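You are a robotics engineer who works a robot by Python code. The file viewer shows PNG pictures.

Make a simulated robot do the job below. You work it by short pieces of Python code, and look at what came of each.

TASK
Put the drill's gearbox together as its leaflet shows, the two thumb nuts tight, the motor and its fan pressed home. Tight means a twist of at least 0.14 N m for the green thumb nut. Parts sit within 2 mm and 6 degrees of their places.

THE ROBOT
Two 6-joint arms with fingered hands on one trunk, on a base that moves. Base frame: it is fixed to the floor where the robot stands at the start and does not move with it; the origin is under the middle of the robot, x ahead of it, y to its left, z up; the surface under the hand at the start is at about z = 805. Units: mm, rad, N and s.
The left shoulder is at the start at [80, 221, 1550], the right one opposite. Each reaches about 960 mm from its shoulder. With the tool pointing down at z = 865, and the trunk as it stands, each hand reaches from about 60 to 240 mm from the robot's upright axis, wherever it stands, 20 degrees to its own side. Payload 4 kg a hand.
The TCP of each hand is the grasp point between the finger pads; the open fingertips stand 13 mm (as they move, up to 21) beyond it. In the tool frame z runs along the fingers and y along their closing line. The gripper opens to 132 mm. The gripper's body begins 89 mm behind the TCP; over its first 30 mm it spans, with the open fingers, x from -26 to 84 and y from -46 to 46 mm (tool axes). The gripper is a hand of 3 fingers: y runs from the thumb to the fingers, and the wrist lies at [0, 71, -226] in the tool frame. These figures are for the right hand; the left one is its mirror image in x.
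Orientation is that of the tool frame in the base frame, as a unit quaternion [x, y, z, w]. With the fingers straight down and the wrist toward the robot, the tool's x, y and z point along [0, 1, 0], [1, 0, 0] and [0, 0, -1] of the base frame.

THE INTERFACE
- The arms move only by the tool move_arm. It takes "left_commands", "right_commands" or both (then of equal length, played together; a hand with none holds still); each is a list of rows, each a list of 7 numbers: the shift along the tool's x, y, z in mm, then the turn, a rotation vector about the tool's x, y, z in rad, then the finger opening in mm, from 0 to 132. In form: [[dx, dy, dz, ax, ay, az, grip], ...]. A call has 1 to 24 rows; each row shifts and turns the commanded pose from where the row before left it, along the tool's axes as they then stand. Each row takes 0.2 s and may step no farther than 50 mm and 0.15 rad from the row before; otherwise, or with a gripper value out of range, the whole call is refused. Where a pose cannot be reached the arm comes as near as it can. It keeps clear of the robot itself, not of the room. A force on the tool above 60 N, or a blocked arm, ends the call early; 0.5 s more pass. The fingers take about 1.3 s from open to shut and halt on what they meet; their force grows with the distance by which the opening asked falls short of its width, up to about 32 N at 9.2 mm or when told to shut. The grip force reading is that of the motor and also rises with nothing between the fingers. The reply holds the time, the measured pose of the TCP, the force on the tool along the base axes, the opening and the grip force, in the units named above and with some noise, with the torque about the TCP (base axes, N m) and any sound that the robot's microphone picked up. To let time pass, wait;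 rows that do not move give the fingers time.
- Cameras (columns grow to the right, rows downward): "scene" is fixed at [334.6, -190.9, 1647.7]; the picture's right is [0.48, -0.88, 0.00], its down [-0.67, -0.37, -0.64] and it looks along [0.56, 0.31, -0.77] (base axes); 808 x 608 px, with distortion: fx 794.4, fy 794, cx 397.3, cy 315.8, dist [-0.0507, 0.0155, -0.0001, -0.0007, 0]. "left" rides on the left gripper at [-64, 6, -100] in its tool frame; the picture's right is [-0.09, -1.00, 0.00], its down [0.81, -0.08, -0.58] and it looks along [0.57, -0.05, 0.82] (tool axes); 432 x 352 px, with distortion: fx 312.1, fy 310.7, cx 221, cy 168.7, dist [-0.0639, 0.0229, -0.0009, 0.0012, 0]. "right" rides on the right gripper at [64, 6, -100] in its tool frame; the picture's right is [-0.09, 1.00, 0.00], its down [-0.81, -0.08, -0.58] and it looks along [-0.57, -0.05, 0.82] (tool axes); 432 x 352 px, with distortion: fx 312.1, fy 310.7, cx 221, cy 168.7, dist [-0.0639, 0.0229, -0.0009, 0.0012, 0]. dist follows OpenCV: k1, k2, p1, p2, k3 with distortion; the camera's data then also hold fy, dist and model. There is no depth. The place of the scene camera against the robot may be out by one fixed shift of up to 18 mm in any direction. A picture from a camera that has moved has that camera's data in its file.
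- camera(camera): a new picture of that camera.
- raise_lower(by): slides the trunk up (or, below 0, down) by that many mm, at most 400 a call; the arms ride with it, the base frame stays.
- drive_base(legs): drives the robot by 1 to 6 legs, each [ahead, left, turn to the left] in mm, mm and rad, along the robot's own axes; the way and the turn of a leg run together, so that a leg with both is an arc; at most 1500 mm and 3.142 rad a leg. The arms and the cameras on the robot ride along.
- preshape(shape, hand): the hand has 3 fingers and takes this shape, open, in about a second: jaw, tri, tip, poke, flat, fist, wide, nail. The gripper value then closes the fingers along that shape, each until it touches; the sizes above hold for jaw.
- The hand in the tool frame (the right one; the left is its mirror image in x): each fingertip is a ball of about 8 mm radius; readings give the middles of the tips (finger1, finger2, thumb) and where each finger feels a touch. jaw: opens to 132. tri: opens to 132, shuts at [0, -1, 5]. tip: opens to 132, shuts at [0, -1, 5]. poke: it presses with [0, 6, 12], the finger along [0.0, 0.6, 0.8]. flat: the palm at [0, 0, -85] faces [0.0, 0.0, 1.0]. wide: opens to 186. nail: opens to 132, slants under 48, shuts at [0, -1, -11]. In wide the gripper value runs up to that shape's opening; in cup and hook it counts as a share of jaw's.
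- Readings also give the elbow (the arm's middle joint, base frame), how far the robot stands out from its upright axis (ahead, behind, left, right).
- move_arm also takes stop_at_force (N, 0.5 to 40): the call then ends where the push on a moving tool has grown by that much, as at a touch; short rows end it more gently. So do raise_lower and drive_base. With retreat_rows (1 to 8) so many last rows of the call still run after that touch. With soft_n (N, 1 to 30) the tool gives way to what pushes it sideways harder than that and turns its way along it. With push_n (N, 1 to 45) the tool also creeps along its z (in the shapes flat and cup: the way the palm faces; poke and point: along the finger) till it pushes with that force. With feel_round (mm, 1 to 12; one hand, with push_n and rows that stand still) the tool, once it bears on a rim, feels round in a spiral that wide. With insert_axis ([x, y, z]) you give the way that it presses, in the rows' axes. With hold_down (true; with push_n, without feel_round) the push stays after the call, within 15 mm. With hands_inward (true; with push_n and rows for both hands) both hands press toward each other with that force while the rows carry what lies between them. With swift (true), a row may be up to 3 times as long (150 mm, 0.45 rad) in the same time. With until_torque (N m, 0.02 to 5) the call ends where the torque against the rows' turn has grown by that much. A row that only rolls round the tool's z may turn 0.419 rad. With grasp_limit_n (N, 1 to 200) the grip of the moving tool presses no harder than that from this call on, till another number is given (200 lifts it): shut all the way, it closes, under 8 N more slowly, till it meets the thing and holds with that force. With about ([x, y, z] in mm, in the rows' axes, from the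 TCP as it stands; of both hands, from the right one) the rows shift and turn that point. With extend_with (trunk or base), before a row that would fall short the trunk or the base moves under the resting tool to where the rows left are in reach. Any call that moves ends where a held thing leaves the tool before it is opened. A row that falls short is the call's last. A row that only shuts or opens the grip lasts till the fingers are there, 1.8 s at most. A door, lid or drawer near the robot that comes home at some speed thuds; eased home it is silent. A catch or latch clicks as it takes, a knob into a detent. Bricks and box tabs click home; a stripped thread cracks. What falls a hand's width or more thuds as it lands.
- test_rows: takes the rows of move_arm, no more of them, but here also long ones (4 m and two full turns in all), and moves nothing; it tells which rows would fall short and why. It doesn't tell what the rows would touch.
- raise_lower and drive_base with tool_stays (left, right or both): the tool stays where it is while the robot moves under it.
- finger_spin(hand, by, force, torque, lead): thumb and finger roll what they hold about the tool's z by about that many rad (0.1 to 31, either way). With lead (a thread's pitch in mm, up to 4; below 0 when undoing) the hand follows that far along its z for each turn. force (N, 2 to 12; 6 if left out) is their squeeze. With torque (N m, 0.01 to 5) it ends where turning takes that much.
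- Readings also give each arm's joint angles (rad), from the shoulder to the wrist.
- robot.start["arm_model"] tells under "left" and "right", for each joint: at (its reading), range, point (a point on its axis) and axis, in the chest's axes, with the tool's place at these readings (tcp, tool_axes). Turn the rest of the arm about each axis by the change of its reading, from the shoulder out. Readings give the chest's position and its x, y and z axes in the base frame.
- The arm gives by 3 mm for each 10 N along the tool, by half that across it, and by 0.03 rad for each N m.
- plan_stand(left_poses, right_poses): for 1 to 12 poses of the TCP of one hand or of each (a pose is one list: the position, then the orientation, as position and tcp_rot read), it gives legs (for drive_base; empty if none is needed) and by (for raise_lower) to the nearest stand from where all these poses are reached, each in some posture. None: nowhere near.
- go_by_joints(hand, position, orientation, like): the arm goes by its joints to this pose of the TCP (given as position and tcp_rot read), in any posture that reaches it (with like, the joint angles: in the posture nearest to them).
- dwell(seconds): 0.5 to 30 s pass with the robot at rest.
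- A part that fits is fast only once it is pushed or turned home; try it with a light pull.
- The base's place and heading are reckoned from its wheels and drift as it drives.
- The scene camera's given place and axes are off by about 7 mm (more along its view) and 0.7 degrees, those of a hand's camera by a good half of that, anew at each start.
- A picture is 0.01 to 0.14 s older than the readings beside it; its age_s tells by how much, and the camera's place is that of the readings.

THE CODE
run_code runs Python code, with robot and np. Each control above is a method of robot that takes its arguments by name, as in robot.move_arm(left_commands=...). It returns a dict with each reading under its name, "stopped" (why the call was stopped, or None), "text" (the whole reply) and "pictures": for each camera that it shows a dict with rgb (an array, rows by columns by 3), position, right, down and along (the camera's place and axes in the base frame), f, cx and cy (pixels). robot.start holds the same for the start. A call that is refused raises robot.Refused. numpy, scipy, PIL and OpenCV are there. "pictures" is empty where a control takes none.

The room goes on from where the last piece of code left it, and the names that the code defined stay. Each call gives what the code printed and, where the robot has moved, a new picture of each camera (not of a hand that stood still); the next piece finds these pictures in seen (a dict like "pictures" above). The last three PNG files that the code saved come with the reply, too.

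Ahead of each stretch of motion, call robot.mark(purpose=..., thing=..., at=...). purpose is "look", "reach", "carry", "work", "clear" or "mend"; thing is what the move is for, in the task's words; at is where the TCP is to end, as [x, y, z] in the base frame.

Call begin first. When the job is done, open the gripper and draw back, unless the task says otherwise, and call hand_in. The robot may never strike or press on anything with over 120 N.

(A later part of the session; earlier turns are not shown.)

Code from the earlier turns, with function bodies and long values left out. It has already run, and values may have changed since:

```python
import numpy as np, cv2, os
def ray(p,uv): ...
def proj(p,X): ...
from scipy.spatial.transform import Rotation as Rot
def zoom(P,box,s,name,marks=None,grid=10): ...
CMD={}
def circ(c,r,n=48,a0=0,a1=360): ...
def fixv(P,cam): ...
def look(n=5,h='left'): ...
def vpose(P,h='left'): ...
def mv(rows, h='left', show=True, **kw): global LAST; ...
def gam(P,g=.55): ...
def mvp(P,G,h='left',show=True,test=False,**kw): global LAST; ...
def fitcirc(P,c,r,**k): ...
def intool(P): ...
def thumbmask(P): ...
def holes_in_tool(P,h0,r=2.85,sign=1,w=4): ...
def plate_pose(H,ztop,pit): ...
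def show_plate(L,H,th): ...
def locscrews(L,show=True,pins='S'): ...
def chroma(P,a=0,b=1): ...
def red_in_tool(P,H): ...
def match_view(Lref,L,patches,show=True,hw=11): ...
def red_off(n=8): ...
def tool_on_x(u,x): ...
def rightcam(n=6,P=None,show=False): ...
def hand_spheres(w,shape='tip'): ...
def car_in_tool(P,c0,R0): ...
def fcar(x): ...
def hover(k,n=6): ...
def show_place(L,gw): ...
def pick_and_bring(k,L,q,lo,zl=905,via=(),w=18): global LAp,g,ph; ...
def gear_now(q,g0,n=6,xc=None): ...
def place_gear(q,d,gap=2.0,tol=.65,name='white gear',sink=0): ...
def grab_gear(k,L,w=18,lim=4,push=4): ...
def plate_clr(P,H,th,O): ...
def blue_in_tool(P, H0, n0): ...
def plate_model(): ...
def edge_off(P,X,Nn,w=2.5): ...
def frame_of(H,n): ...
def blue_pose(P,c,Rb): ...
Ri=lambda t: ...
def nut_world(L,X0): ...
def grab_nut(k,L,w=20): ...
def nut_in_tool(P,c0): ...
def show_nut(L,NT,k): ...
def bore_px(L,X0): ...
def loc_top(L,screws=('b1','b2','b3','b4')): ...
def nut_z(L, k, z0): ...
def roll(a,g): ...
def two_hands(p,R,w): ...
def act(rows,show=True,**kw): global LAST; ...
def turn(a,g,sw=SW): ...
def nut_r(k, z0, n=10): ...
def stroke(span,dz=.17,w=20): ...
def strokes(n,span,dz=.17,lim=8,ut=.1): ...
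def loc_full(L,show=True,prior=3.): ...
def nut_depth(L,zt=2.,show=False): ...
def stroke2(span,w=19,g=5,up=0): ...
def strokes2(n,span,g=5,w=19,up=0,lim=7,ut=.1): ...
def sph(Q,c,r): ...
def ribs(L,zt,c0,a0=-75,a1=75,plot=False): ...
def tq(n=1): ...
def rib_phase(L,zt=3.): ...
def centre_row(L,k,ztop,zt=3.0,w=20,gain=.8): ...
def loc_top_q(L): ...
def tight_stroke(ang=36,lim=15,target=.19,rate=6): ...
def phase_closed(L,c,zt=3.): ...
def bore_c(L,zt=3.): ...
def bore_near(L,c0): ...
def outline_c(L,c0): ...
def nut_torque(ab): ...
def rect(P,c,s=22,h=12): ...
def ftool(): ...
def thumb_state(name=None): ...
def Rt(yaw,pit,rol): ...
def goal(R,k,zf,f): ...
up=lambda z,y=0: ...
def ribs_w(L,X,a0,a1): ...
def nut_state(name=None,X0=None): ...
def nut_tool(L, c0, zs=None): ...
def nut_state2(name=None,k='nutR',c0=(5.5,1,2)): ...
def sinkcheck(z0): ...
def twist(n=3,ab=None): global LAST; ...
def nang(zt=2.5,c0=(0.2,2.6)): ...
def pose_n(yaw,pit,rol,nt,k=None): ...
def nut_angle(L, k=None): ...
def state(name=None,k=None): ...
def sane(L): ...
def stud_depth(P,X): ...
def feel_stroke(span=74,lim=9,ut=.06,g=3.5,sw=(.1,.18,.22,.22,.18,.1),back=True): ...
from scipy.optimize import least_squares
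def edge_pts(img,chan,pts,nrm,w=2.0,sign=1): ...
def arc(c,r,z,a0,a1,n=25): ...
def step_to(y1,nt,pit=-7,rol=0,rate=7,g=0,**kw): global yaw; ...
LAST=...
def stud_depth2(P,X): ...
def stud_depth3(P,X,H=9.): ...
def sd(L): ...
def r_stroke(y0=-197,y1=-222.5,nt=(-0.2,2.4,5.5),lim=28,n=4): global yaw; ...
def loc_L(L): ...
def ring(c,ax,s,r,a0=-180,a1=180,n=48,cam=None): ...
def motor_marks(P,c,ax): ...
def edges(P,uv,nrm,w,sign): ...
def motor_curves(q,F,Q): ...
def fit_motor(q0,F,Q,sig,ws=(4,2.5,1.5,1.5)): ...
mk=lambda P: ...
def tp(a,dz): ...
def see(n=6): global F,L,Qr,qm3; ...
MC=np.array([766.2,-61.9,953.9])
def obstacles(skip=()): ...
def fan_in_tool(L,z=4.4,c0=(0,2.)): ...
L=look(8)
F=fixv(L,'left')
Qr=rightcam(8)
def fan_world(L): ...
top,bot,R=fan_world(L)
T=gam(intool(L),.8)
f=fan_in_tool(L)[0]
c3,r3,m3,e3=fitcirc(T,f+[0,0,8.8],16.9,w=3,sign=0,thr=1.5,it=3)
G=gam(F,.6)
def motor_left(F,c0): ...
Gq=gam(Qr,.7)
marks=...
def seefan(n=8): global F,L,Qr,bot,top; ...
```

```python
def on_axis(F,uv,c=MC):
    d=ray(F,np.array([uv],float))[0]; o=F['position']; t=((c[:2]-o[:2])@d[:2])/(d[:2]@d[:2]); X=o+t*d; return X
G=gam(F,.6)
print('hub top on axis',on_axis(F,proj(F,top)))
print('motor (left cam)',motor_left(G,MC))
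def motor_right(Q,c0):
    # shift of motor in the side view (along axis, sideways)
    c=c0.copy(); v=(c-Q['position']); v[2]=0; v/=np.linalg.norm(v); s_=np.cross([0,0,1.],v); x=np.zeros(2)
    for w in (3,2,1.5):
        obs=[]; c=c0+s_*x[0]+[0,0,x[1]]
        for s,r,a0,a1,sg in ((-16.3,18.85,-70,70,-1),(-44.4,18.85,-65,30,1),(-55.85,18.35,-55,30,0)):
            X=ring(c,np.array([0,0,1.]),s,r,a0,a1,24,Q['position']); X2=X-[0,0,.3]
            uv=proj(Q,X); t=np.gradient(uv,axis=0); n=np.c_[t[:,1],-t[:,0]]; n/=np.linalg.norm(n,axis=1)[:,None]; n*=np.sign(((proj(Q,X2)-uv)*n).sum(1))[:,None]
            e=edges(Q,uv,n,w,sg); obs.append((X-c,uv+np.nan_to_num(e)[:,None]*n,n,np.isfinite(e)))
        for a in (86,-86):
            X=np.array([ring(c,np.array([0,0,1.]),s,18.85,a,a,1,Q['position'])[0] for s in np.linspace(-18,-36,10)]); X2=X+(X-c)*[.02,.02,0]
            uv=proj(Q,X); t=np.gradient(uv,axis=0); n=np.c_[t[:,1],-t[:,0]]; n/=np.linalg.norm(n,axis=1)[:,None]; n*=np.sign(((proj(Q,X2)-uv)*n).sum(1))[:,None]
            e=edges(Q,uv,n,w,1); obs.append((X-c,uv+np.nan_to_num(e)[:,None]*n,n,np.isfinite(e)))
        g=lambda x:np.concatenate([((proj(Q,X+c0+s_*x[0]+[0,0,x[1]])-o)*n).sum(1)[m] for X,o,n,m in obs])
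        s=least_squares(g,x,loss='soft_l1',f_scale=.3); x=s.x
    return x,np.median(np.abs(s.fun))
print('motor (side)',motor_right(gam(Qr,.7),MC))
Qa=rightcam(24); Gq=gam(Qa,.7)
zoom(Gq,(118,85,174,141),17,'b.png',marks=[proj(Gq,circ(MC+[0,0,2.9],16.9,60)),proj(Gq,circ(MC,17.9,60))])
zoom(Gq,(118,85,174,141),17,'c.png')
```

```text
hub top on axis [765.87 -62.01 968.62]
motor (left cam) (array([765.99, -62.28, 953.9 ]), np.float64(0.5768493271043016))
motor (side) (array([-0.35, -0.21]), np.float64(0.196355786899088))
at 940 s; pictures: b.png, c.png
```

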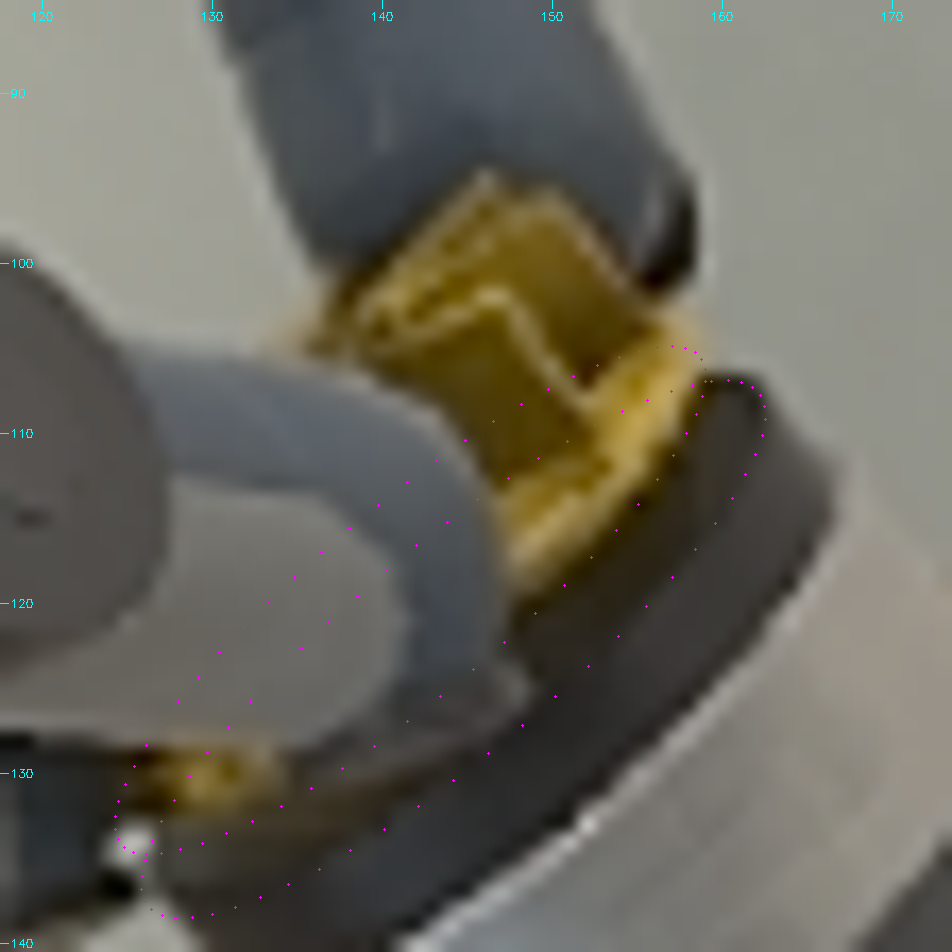

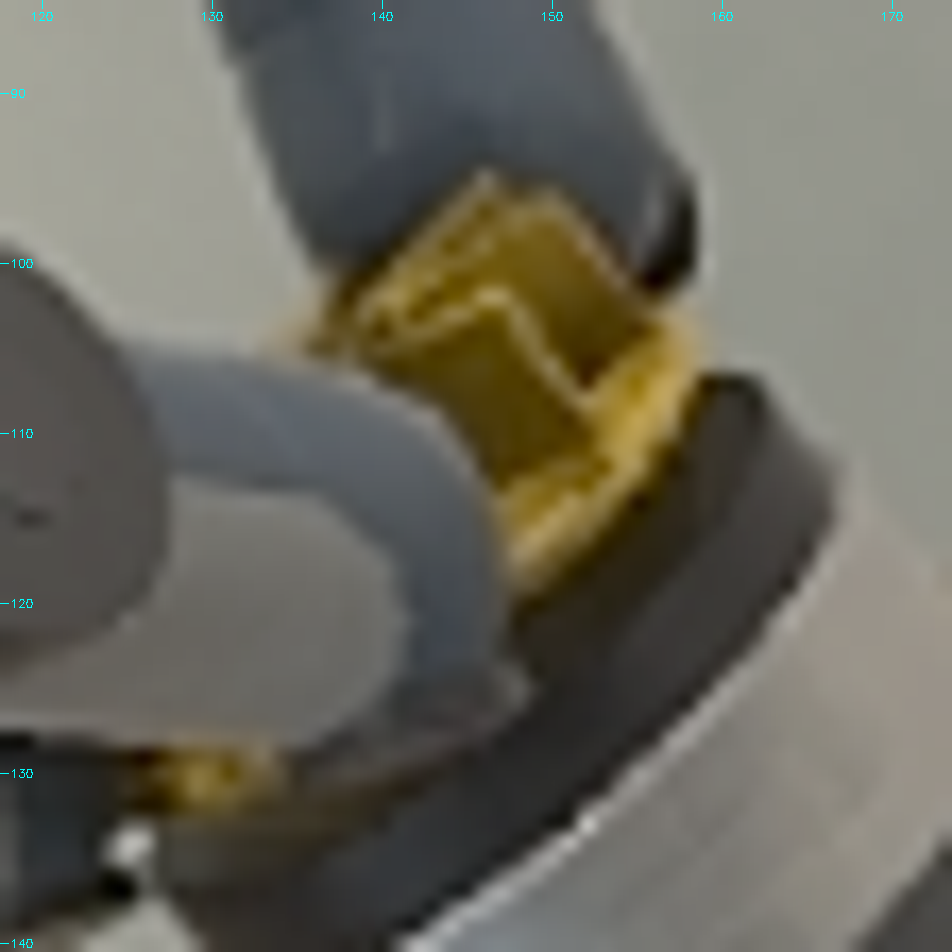

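```python
robot.mark(purpose='work',thing='fan',at=[767.2,-61.9,973.])
def fanz():
    L=look(5); loc_L_q(L); F=fixv(L,'left'); top,bot,R=fan_world(L); return on_axis(F,proj(F,top)).round(2), vpose(L)[0].round(2)
import io,contextlib
def loc_L_q(L):
    with contextlib.redirect_stdout(io.StringIO()): return loc_L(L)
r=mv([((0,.35,1.5),0),((0,.35,1.5),0)]+[((0,0,0),0)]*3); print(fanz())
for i in range(4):
    fz=LAST['left_mean force'][2]
    if fz<-2.6 or 'heard' in LAST['text']: break
    r=mv([((0,0,float(np.clip((fz+3.3)*.4,.5,1.5))),0)]+[((0,0,0),0)]*3); z=fanz(); print(z)
    if z[0][2]>970.3: break
seefan()
```

```text
t 940.7 stop: None | F [0.9, 1.1, 2.0] T [0.01, 0.0, -0.03] w 25.8 ff 9.4
   left_mean force: [0.21, 1.11, 2.31]
   left_fingertips: [[-12.2, 20.1, 4.7], [12.3, 19.4, 5.5], [0.6, -20.8, 2.3]]
   left_touch: [[-7.3, 16.4, 4.9], [8.0, 14.8, 4.5], [-0.7, -13.9, 3.5]]
   est [767.79 -62.07 971.32] moved [-0.52  0.99  1.27] cmd [768.31 -62.36 973.04] yaw -167.81
(array([765.95, -61.98, 968.19]), array([767.24, -62.04, 971.09]))
t 941.6 stop: None | F [0.9, 0.5, -2.1] T [0.0, -0.06, 0.05] w 25.4 ff 8.9
   left_mean force: [0.56, 0.14, -1.31]
   left_fingertips: [[-12.2, 20.1, 4.7], [12.3, 19.4, 5.5], [0.6, -20.8, 2.3]]
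   left_touch: [[-6.6, 16.2, 5.4], [9.1, 14.0, 5.3], [-0.8, -14.2, 4.5]]
   est [768.01 -62.12 971.87] moved [ 0.22 -0.05  0.55] cmd [768.31 -62.36 974.54] yaw -167.79
(array([765.48, -62.13, 968.51]), array([766.99, -62.22, 971.99]))
t 942.6 stop: None | F [0.3, 0.5, -1.3] T [0.03, -0.01, -0.03] w 25.4 ff 9.1
   left_mean force: [-0.1, 0.34, -1.72]
   left_fingertips: [[-12.2, 20.1, 4.7], [12.3, 19.4, 5.5], [0.6, -20.8, 2.3]]
   left_touch: [[-7.8, 15.4, 4.7], [8.9, 14.5, 4.7], [-1.0, -14.4, 4.9]]
   est [768.74 -61.91 973.19] moved [0.73 0.21 1.32] cmd [768.31 -62.36 975.34] yaw -167.85
(array([765.76, -62.04, 969.49]), array([767.35, -62.17, 972.92]))
t 943.6 stop: None | F [0.0, 0.7, -1.3] T [0.01, -0.1, 0.05] w 25.7 ff 9.3
   left_mean force: [0.07, 0.33, -1.08]
   left_fingertips: [[-12.2, 20.1, 4.7], [12.3, 19.4, 5.5], [0.6, -20.8, 2.3]]
   left_touch: [[-6.9, 15.1, 4.4], [9.6, 13.9, 4.4], [-1.5, -14.4, 3.9]]
   est [768.78 -61.9  973.13] moved [ 0.04  0.01 -0.06] cmd [768.31 -62.36 975.97] yaw -167.86
(array([765.91, -61.99, 969.8 ]), array([767.41, -62.18, 972.9 ]))
t 944.5 stop: None | F [1.1, -0.1, -3.0] T [0.0, -0.02, 0.01] w 25.7 ff 9.3
   left_mean force: [0.37, -0.04, -2.28]
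   left_fingertips: [[-12.2, 20.1, 4.7], [12.3, 19.4, 5.5], [0.6, -20.8, 2.3]]
   left_touch: [[-6.3, 14.3, 5.4], [9.4, 14.5, 4.1], [-1.8, -13.9, 4.2]]
   est [768.84 -62.94 974.5 ] moved [ 0.06 -1.05  1.37] cmd [768.31 -62.36 976.86] yaw -167.75
(array([765.76, -62.04, 971.45]), array([767.35, -62.7 , 974.09]))
loc ['b2', 'b4', 'sLt'] dv-prior [-1.5   0.24 -0.4 ] [ 0.01  0.03 -0.03] res 0.13 tcp [767.34 -62.71 974.11]
(array([0.14, 1.3 , 4.4 ]), np.float64(1.8215359770111794), 0.04367210809222222, 48)
fan top [766.07 -63.12 969.71] bottom [766.01 -63.12 959.71] d [0.19 1.22]
at 945 s; pictures: scene, left, a.png, b.png
```

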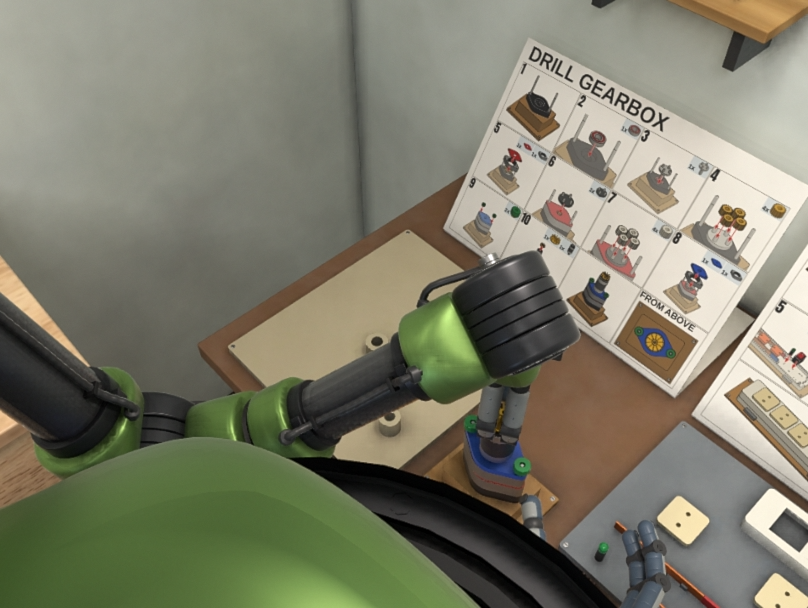

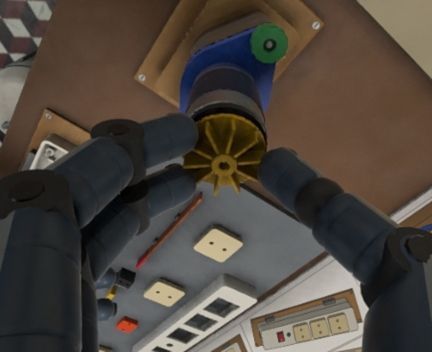

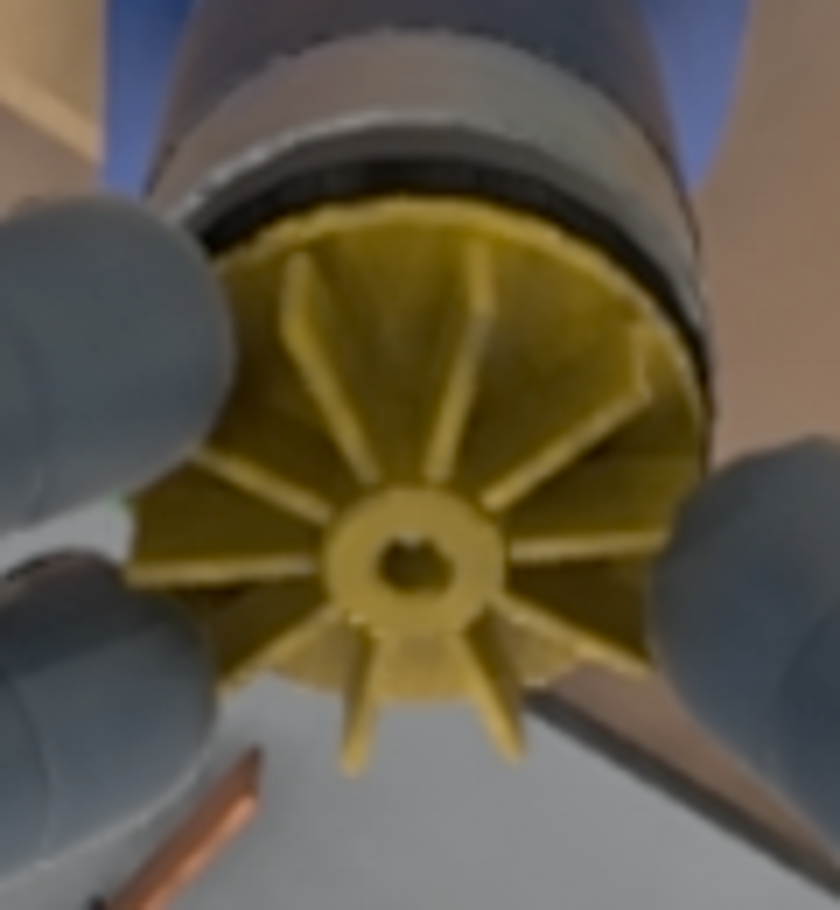

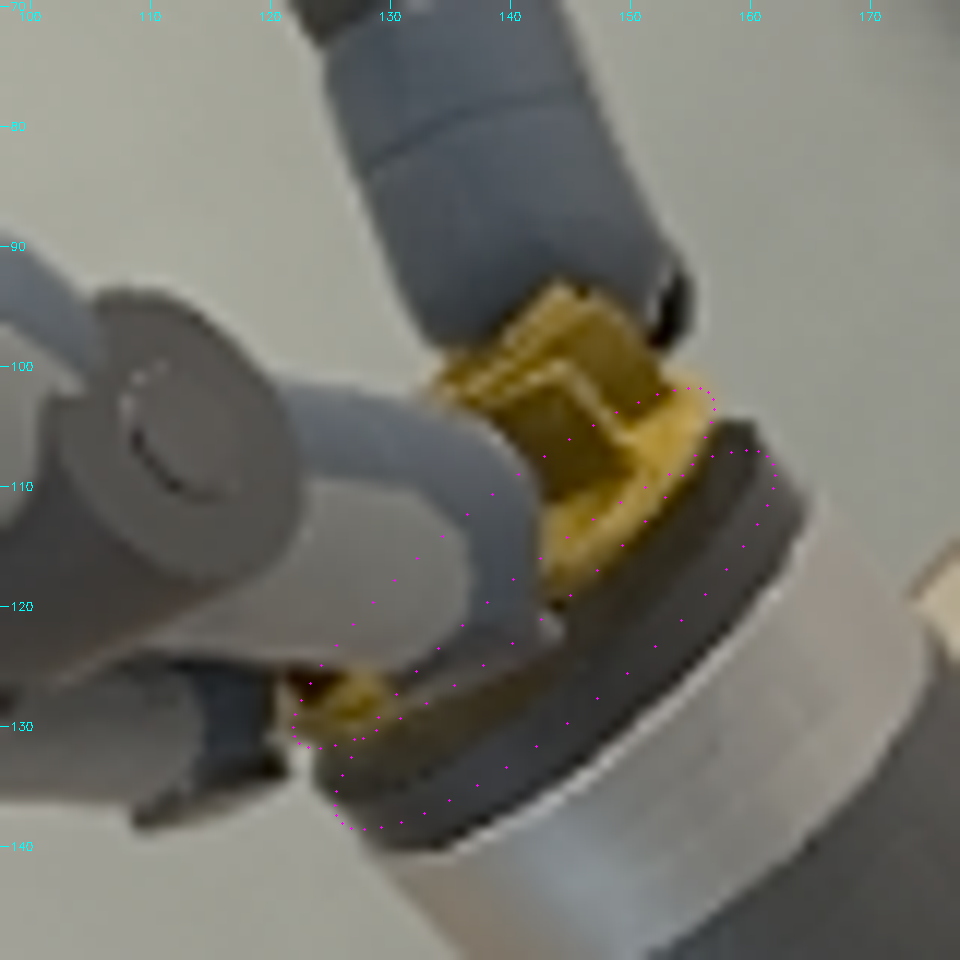

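```python
robot.mark(purpose='mend',thing='motor',at=[767.3,-61.8,985.])
r=mv([((0,.3,2.),0),((0,.3,3.),0),((0,.2,3.5),0),((0,0,2.5),0),((0,0,0),0),((0,0,0),0)])
L=look(8); o=loc_L(L); F=fixv(L,'left'); print(fan_in_tool(L)); top,bot,R=fan_world(L); print('fan top',top)
Qr=rightcam(8); Gq=gam(Qr,.7); G=gam(F,.7)
c0=MC+[0,0,top[2]-968.2]
print(motor_right(Gq,c0), c0, motor_left(G,c0))
zoom(G,(165,45,285,215),6,'a.png',grid=0)
zoom(Gq,(90,60,270,230),5,'b.png',grid=0)
```

```text
t 946.0 stop: None | F [-0.5, -0.3, -1.8] T [0.01, 0.01, 0.0] w 25.6 ff 8.8
   left_mean force: [-0.38, -0.28, -2.63]
   left_fingertips: [[-11.6, 18.7, 4.5], [12.3, 19.4, 5.5], [0.6, -20.8, 2.3]]
   left_touch: [[-7.3, 14.8, 4.7], [9.2, 13.8, 5.3], [-1.3, -14.2, 4.9]]
   est [768.83 -62.22 986.09] moved [-0.01  0.73 11.59] cmd [768.31 -61.56 987.86] yaw -167.80
loc ['b2', 'b4', 'sLt'] dv-prior [-0.95  0.46 -0.42] [ 0.02  0.06 -0.02] res 0.22 tcp [767.89 -61.75 985.67]
(array([0.24, 1.26, 4.4 ]), np.float64(1.8615315064708293), 0.04767288727977259, 48)
fan top [766.68 -62.25 981.28]
(array([0.48, 0.14]), np.float64(0.19536651388986653)) [766.2  -61.9  966.98] (array([764.93, -61.93, 966.98]), np.float64(0.3717687839778217))
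at 946 s; pictures: scene, left, a.png, b.png
```

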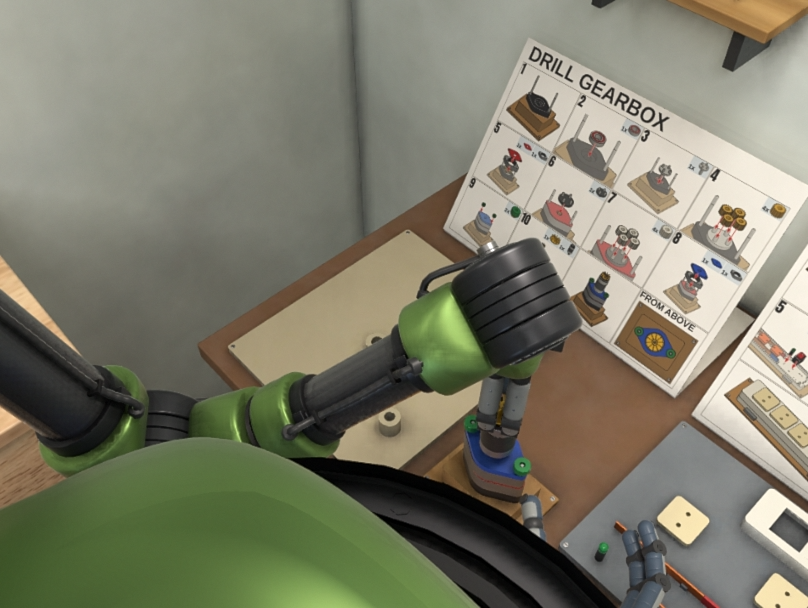

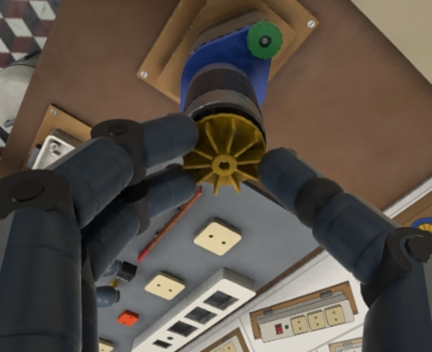

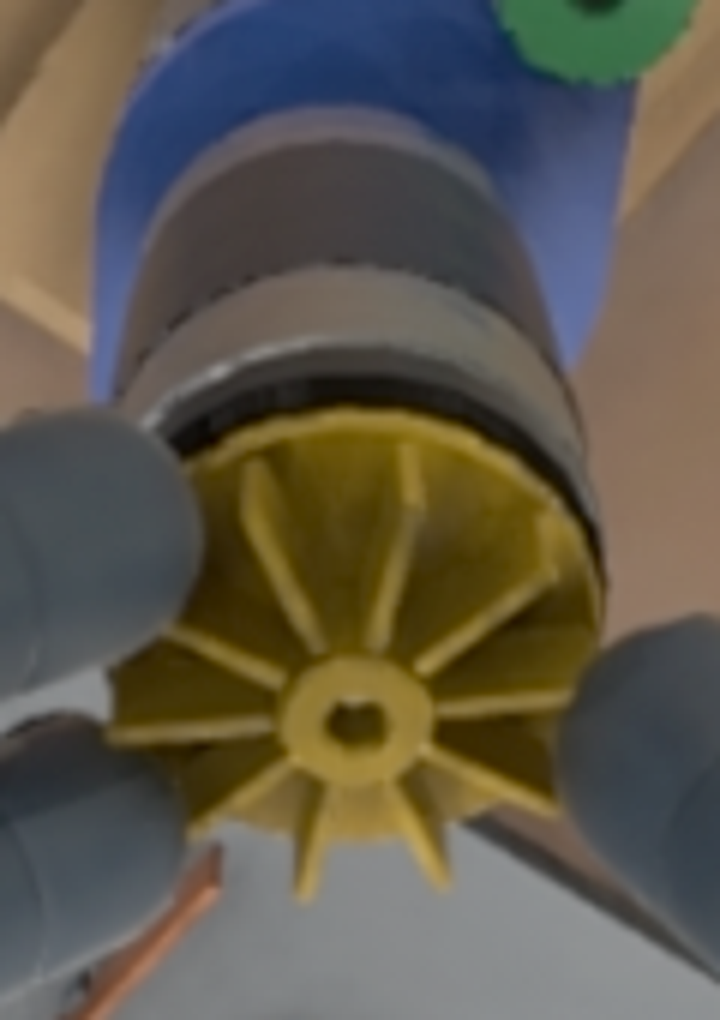

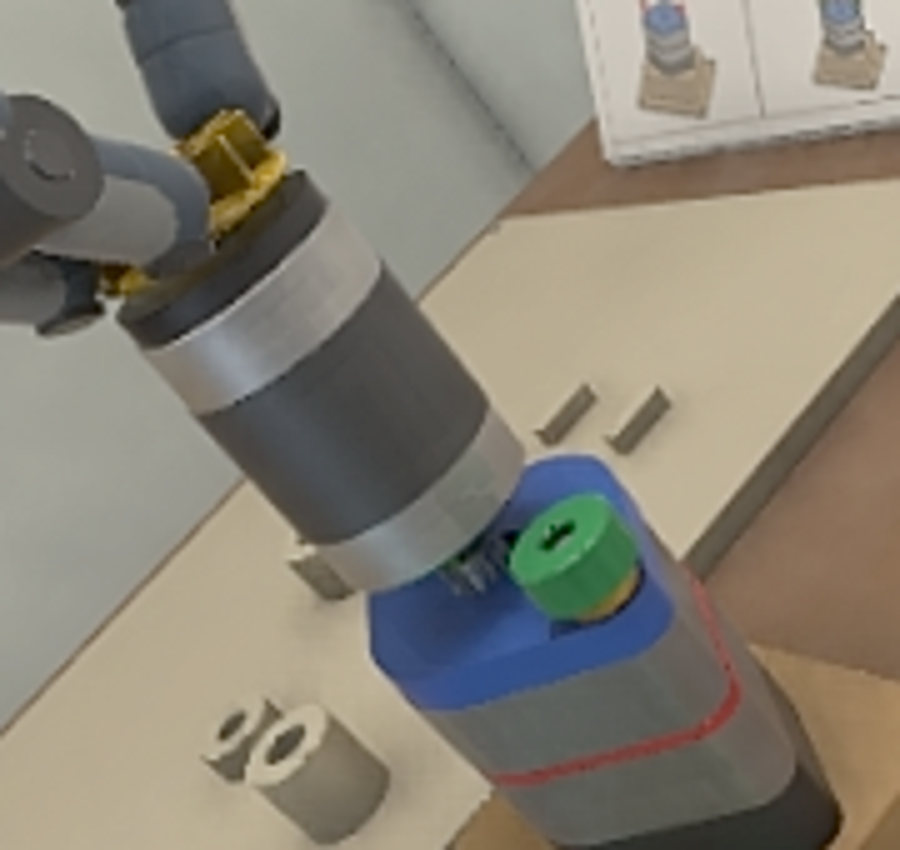

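```python
def curves2(q,F,Q):
    c=q[:3]; ax=np.array([q[3],q[4],1.]); out=[]
    def arc_(P,s,r,a0,a1,n,dr,ds,sign): out.append((P,ring(c,ax,s,r,a0,a1,n,P['position']),ring(c,ax,s+ds,r+dr,a0,a1,n,P['position']),sign))
    arc_(F,14.3,1.88,-180,170,24,.3,0,1)
    arc_(F,-16.3,18.87,-45,45,15,0,-.3,-1); arc_(F,-44.4,18.87,-55,55,20,0,-.3,1); arc_(F,-55.85,18.35,-55,55,20,0,-.3,0)
    arc_(Q,-16.3,18.87,-70,70,20,0,-.3,-1); arc_(Q,-44.4,18.87,-65,45,20,0,-.3,1); arc_(Q,-55.85,18.35,-55,40,20,0,-.3,0)
    for a in (86,-86):
        ss=np.linspace(-18,-36,8); out.append((Q,np.array([ring(c,ax,s,18.87,a,a,1,Q['position'])[0] for s in ss]),np.array([ring(c,ax,s,19.2,a,a,1,Q['position'])[0] for s in ss]),1))
    return out
def fit2(q0,F,Q,ws=(3,2,1.5,1.5)):
    q=np.array(q0,float)
    for w in ws:
        obs=[]
        for P,X,X2,sg in curves2(q,F,Q):
            uv=proj(P,X); t=np.gradient(uv,axis=0); n=np.c_[t[:,1],-t[:,0]]; n/=np.linalg.norm(n,axis=1)[:,None]; n*=np.sign(((proj(P,X2)-uv)*n).sum(1))[:,None]
            e=edges(P,uv,n,w,sg); obs.append((uv+np.nan_to_num(e)[:,None]*n,n,np.isfinite(e)))
        f=lambda x:np.concatenate([((proj(P,X)-o)*n).sum(1)[m] for (P,X,_,_),(o,n,m) in zip(curves2(x,F,Q),obs)])/.25
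        s=least_squares(f,q,loss='soft_l1',f_scale=1.); q=s.x
    ax=np.array([q[3],q[4],1.]); print('mad %.2f'%(np.median(np.abs(s.fun))*.25),'top',q[:3],'tilt deg',np.degrees(q[3:5]),'hub',q[:3]+14.3*ax,'boss end',q[:3]-63.9*ax,'pinion tip',q[:3]-75*ax); return q
qq=fit2([*c0,0,0],G,Gq)
```

```text
mad 0.20 top [766.38 -62.02 967.12] tilt deg [ 1.98 -0.34] hub [766.87 -62.11 981.42] boss end [764.17 -61.64 903.22] pinion tip [763.78 -61.57 892.12]
at 946 s; pictures: none, as the robot has not moved
```

```python
def straighten(q,dz,k=1.,ks=.9,**kw):
    ax=np.array([q[3],q[4],1.]); hub=q[:3]+14.3*ax; rv=np.cross(ax/np.linalg.norm(ax),[0,0,1.])*k
    t,Rv=vpose(L); p,R=CMD['left']; P=[]
    for a in (.5,1.,1.):
        Rr=Rot.from_rotvec(rv*a).as_matrix()
        P.append((p+(Rr@(t-hub)-(t-hub))+a*np.r_[(MC[:2]-hub[:2])*ks,dz],Rr@R))
    return mvp(P,0,**kw)
def seem(q0,n=8):
    global L,F,Qr,G,Gq
    L=look(n); o=loc_L(L); F=fixv(L,'left'); Qr=rightcam(n); Gq=gam(Qr,.7); G=gam(F,.7)
    top,bot,R=fan_world(L); q=np.array(q0,float); q[:3]=top-14.3*np.array([q[3],q[4],1.]); 
    zoom(G,(165,45,285,215),6,'a.png',grid=0); zoom(Gq,(90,60,270,230),5,'b.png',grid=0)
    return fit2(q,G,Gq)
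straighten(qq,-2.)
qq2=seem([0,0,0,0.005,0])
```

```text
t 946.6 stop: None | F [-0.6, 0.5, -2.1] T [0.0, -0.04, -0.02] w 25.6 ff 8.9
   left_fingertips: [[-11.6, 18.7, 4.5], [12.3, 19.4, 5.5], [0.6, -20.8, 2.3]]
   left_touch: [[-7.1, 15.7, 5.0], [9.0, 14.8, 4.8], [-1.0, -14.1, 4.9]]
   est [767.34 -62.08 983.79] moved [-1.5   0.14 -2.31] cmd [767.56 -61.35 985.89] yaw -167.79 tilt [ 1.38 -0.45]
loc ['b2', 'b4', 'sLt'] dv-prior [-0.7   0.43  0.55] [ 0.02  0.15 -0.02] res 0.46 tcp [766.64 -61.65 984.33]
mad 0.20 top [765.58 -62.08 965.79] tilt deg [0.62 0.25] hub [765.74 -62.01 980.09] boss end [764.89 -62.36 901.89] pinion tip [764.77 -62.41 890.79]
at 947 s; pictures: scene, a.png, b.png
```

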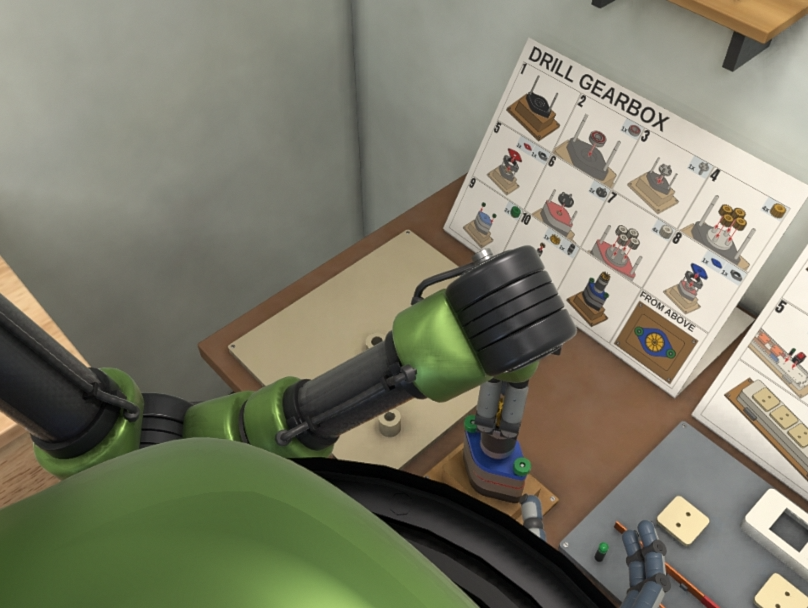

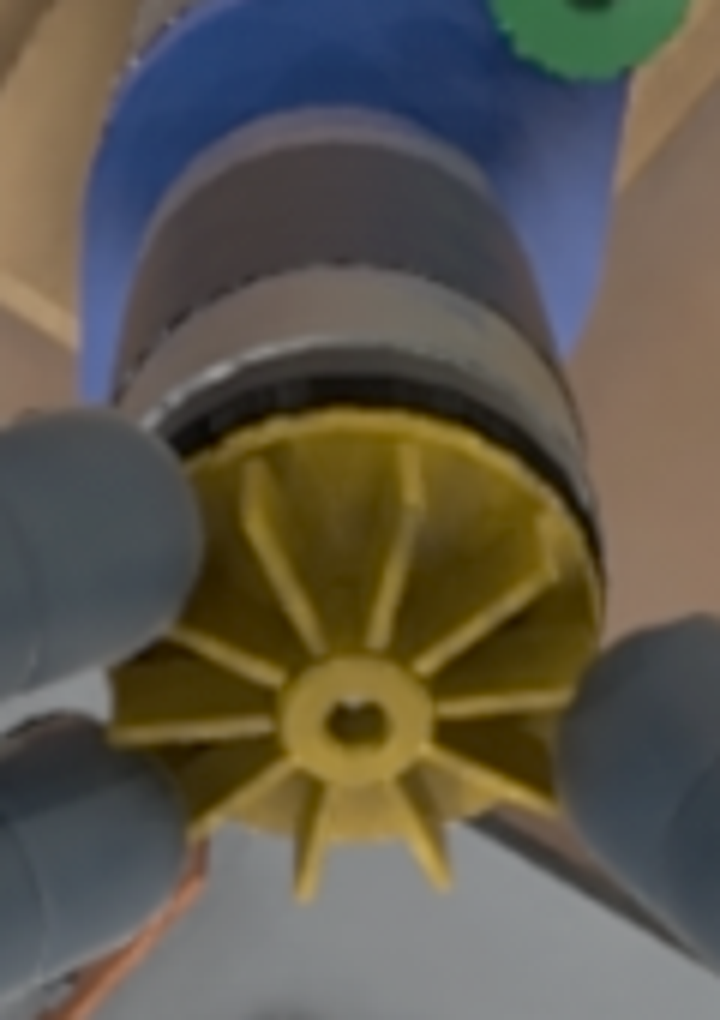

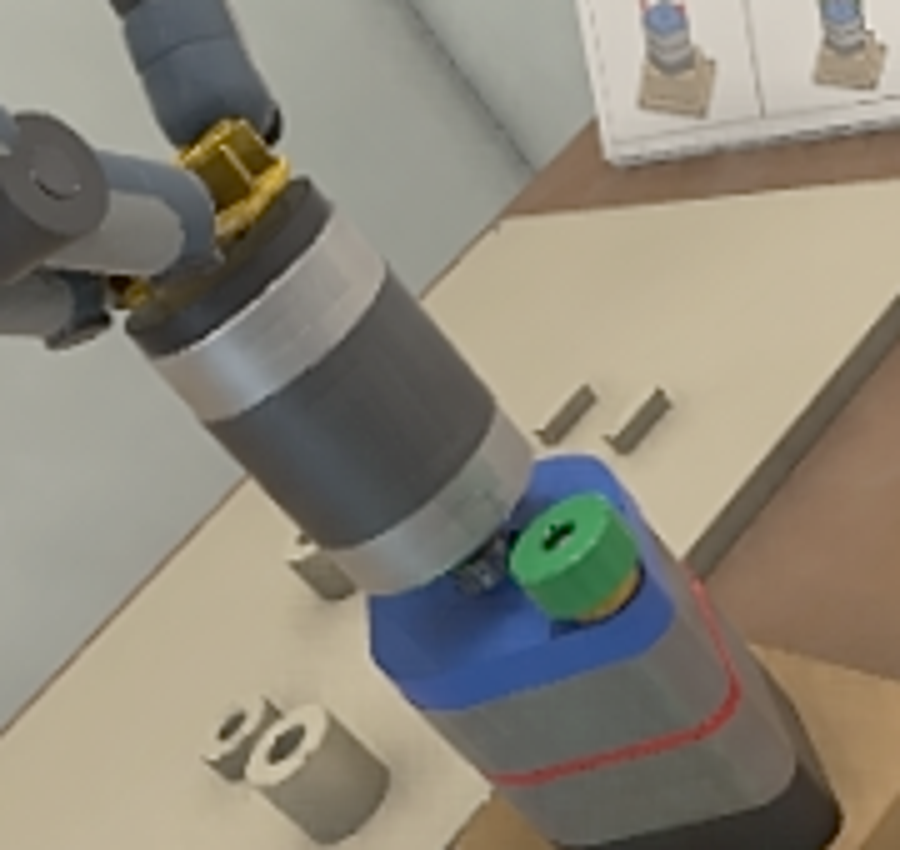

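```python
def straighten_down(q,n=8,tgt=(766.3,-61.7),**kw):
    ax=np.array([q[3],q[4],1.]); hub=q[:3]+14.3*ax; rv=np.cross(ax/np.linalg.norm(ax),[0,0,1.])
    t,Rv=vpose(L); p,R=CMD['left']; P=[]
    for a in (.6,1.):
        Rr=Rot.from_rotvec(rv*a).as_matrix()
        P.append((p+(Rr@(t-hub)-(t-hub))+a*np.r_[(np.array(tgt)-hub[:2])*.9,-1.5],Rr@R))
    for i in range(n): P.append((P[-1][0]+[0,0,-1.3],P[-1][1]))
    return mvp(P,0,**kw)
straighten_down(qq2,8,stop_at_force=3)
qq3=seem([0,0,0,0,0])
```

```text
t 948.9 stop: None | F [0.1, -0.2, 0.4] T [0.01, -0.03, -0.01] w 25.6 ff 9.6
   left_fingertips: [[-12.2, 19.6, 3.8], [12.3, 19.4, 5.5], [0.6, -20.8, 2.3]]
   left_touch: [[-7.5, 15.6, 4.6], [9.0, 13.9, 4.8], [-1.0, -14.1, 5.2]]
   est [768.28 -60.53 972.5 ] moved [  0.94   1.55 -11.28] cmd [768.02 -61.08 974.  ] yaw -167.72 tilt [ 2.42 -0.46]
loc ['b2', 'b4', 'sLt'] dv-prior [-0.84  0.42  0.67] [ 0.    0.04 -0.01] res 0.25 tcp [767.44 -60.11 973.18]
mad 0.20 top [766.59 -60.55 954.85] tilt deg [0.34 0.8 ] hub [766.67 -60.35 969.15] boss end [766.21 -61.44 890.95] pinion tip [766.14 -61.59 879.85]
at 949 s; pictures: scene, left, a.png, b.png
```

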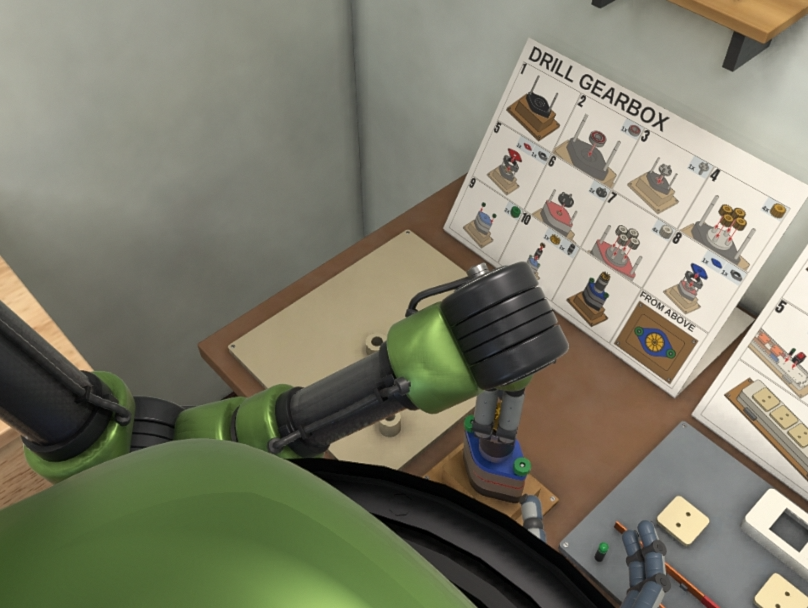

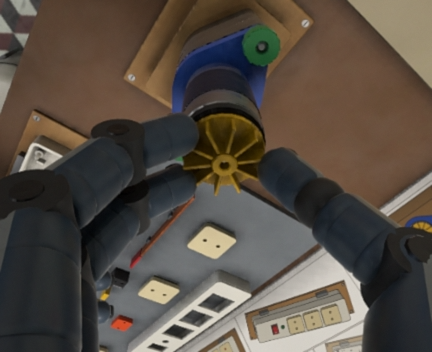

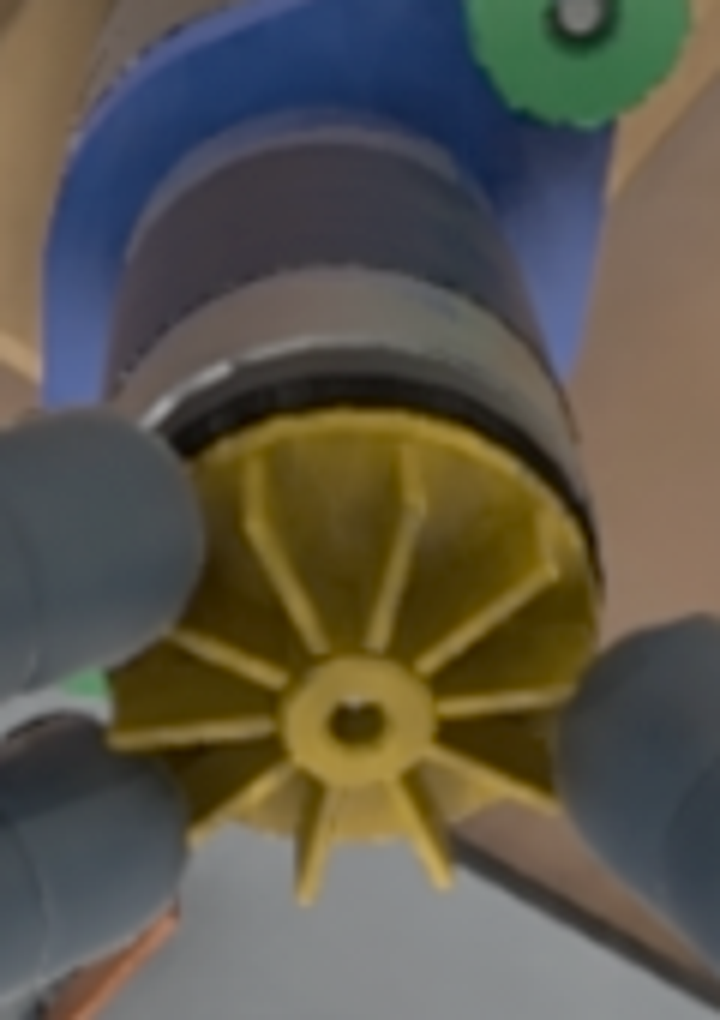

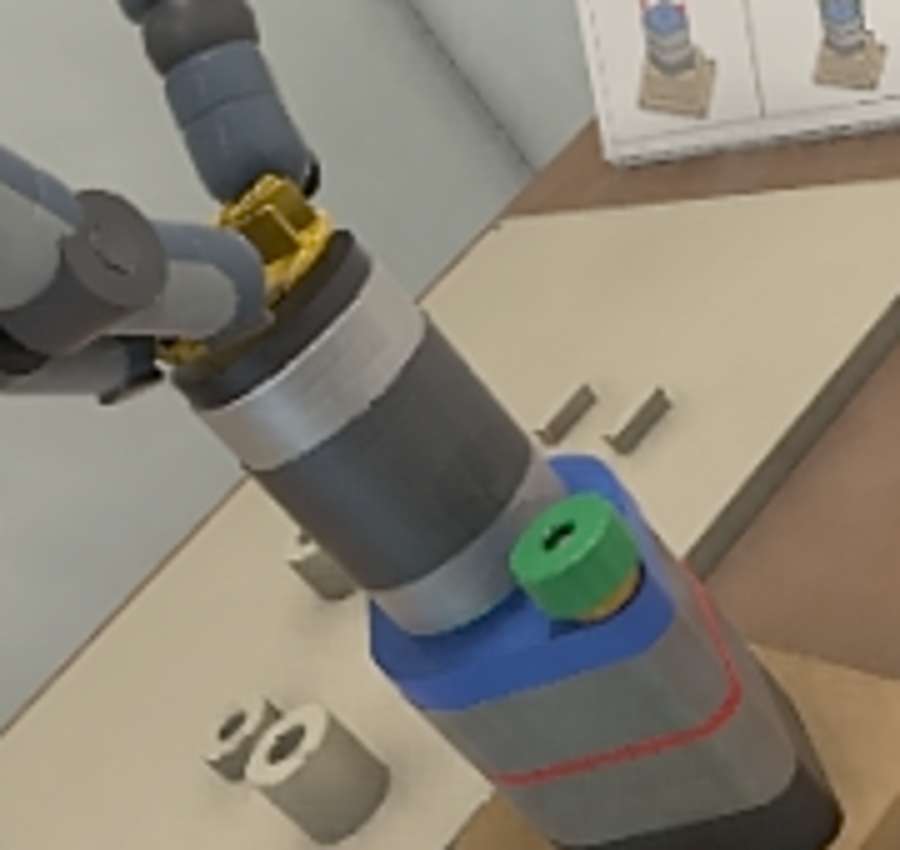

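```python
robot.mark(purpose='work',thing='motor',at=[767.2,-61.3,971.])
R=CMD['left'][1]; d=R.T@np.array([-.4,-0.5,0])
r=act([[d[0],d[1],0,0,0,0,0]]+[roll(0,0)]*8,push_n=7)
qq4=seem([0,0,0,0,0])
```

```text
t 950.9 stop: None | F [-0.5, 1.0, 3.7] T [0.01, 0.0, 0.0] w 26.0 ff 8.9
   left_mean force: [0.13, -0.35, 3.55]
   left_fingertips: [[-12.2, 19.6, 3.8], [12.2, 18.3, 3.8], [0.1, -21.2, 5.1]]
   left_touch: [[-8.9, 15.3, 4.1], [9.1, 12.9, 4.4], [-0.8, -15.5, 4.5]]
   est [767.22 -61.29 970.95] yaw -167.8 tilt [ 2.35 -0.39]
loc ['b2', 'b4', 'sLt'] dv-prior [-0.42  0.14  0.19] [-0.02  0.02  0.01] res 0.16 tcp [766.8  -61.15 971.14]
mad 0.21 top [766.36 -61.39 953.6 ] tilt deg [0.03 0.08] hub [766.37 -61.37 967.9 ] boss end [766.33 -61.48 889.7 ] pinion tip [766.32 -61.49 878.6 ]
at 951 s; pictures: scene, a.png, b.png
```

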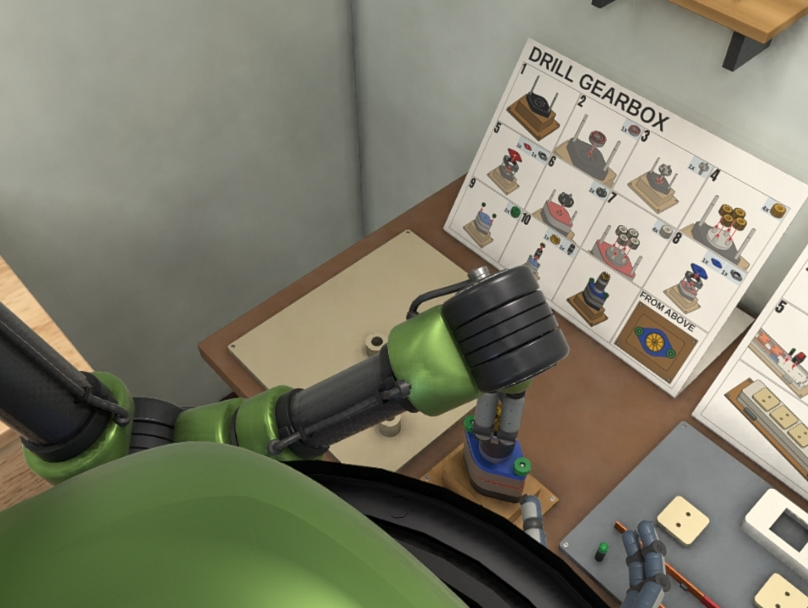

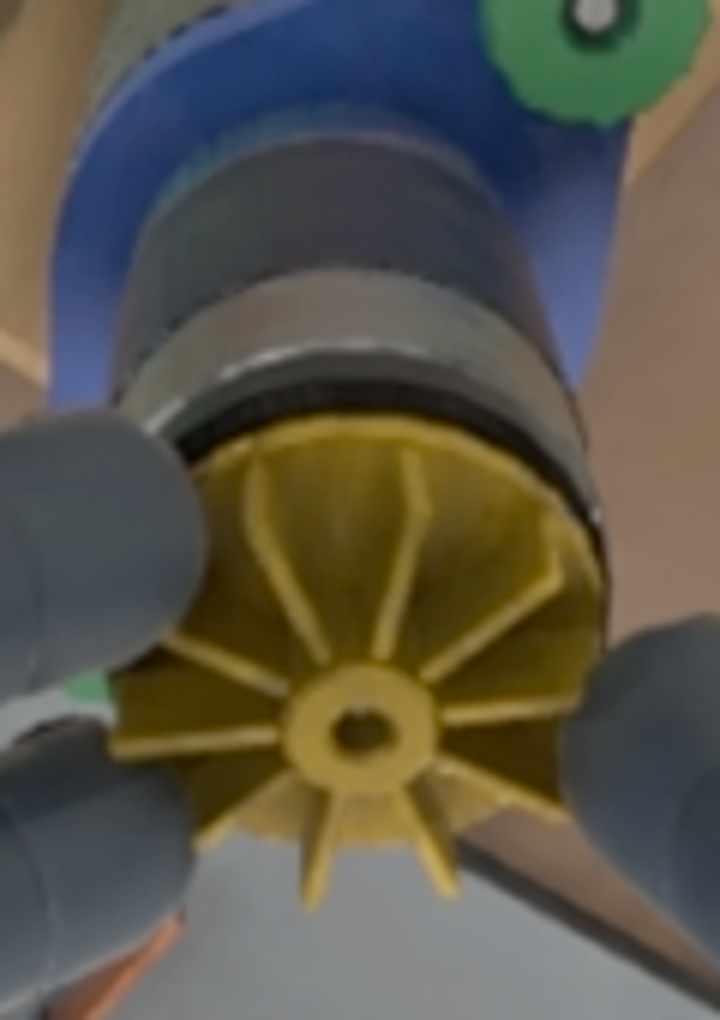

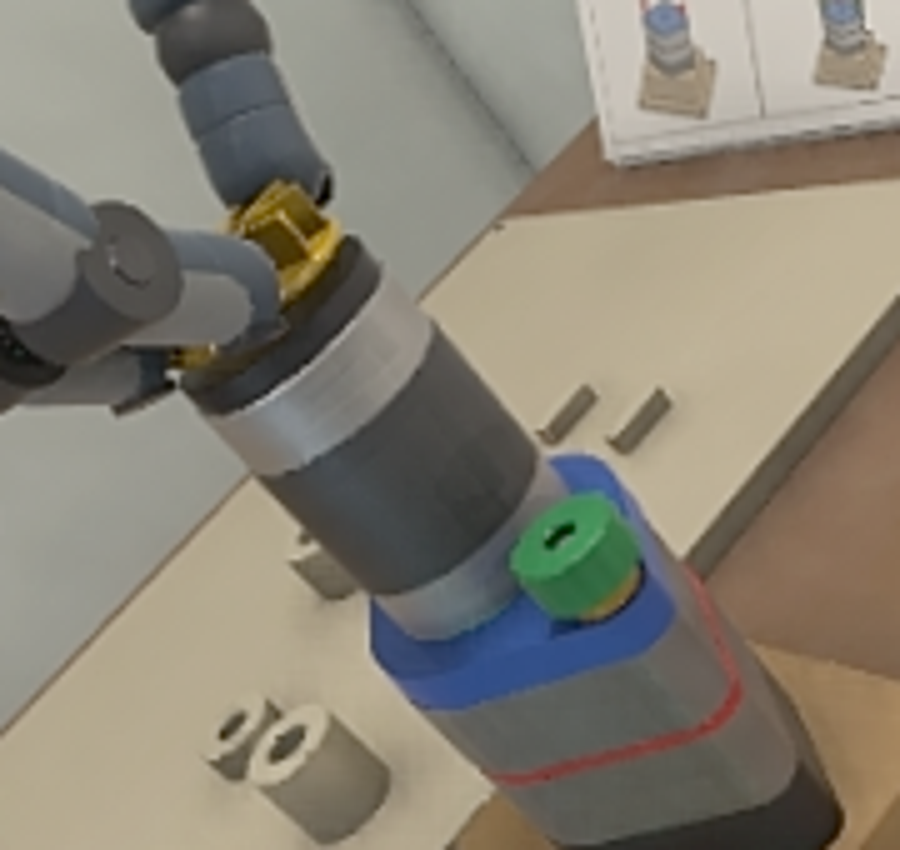

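```python
r=act([roll(0,0)]*8,push_n=11,grasp_limit_n=11)
qq4=seem([0,0,0,0,0])
```

```text
t 952.7 stop: None | F [-0.8, 0.3, 8.3] T [0.0, 0.01, 0.0] w 25.2 ff 10.9
   left_mean force: [-0.48, 0.45, 7.43]
   left_fingertips: [[-12.2, 19.6, 3.8], [12.2, 18.3, 3.8], [0.1, -21.2, 5.1]]
   left_touch: [[-8.0, 14.7, 4.0], [9.2, 13.0, 5.2], [-0.7, -13.2, 3.2]]
   est [767.77 -61.59 969.87] yaw -167.9 tilt [ 2.39 -0.32]
loc ['b2', 'b4', 'sLt'] dv-prior [-0.68  0.22  0.39] [-0.05  0.03  0.02] res 0.33 tcp [767.09 -61.37 970.26]
mad 0.20 top [766.21 -61.55 953.7 ] tilt deg [-0.13 -0.09] hub [766.18 -61.57 968.  ] boss end [766.35 -61.45 889.8 ] pinion tip [766.38 -61.43 878.7 ]
at 953 s; pictures: scene, a.png, b.png
```

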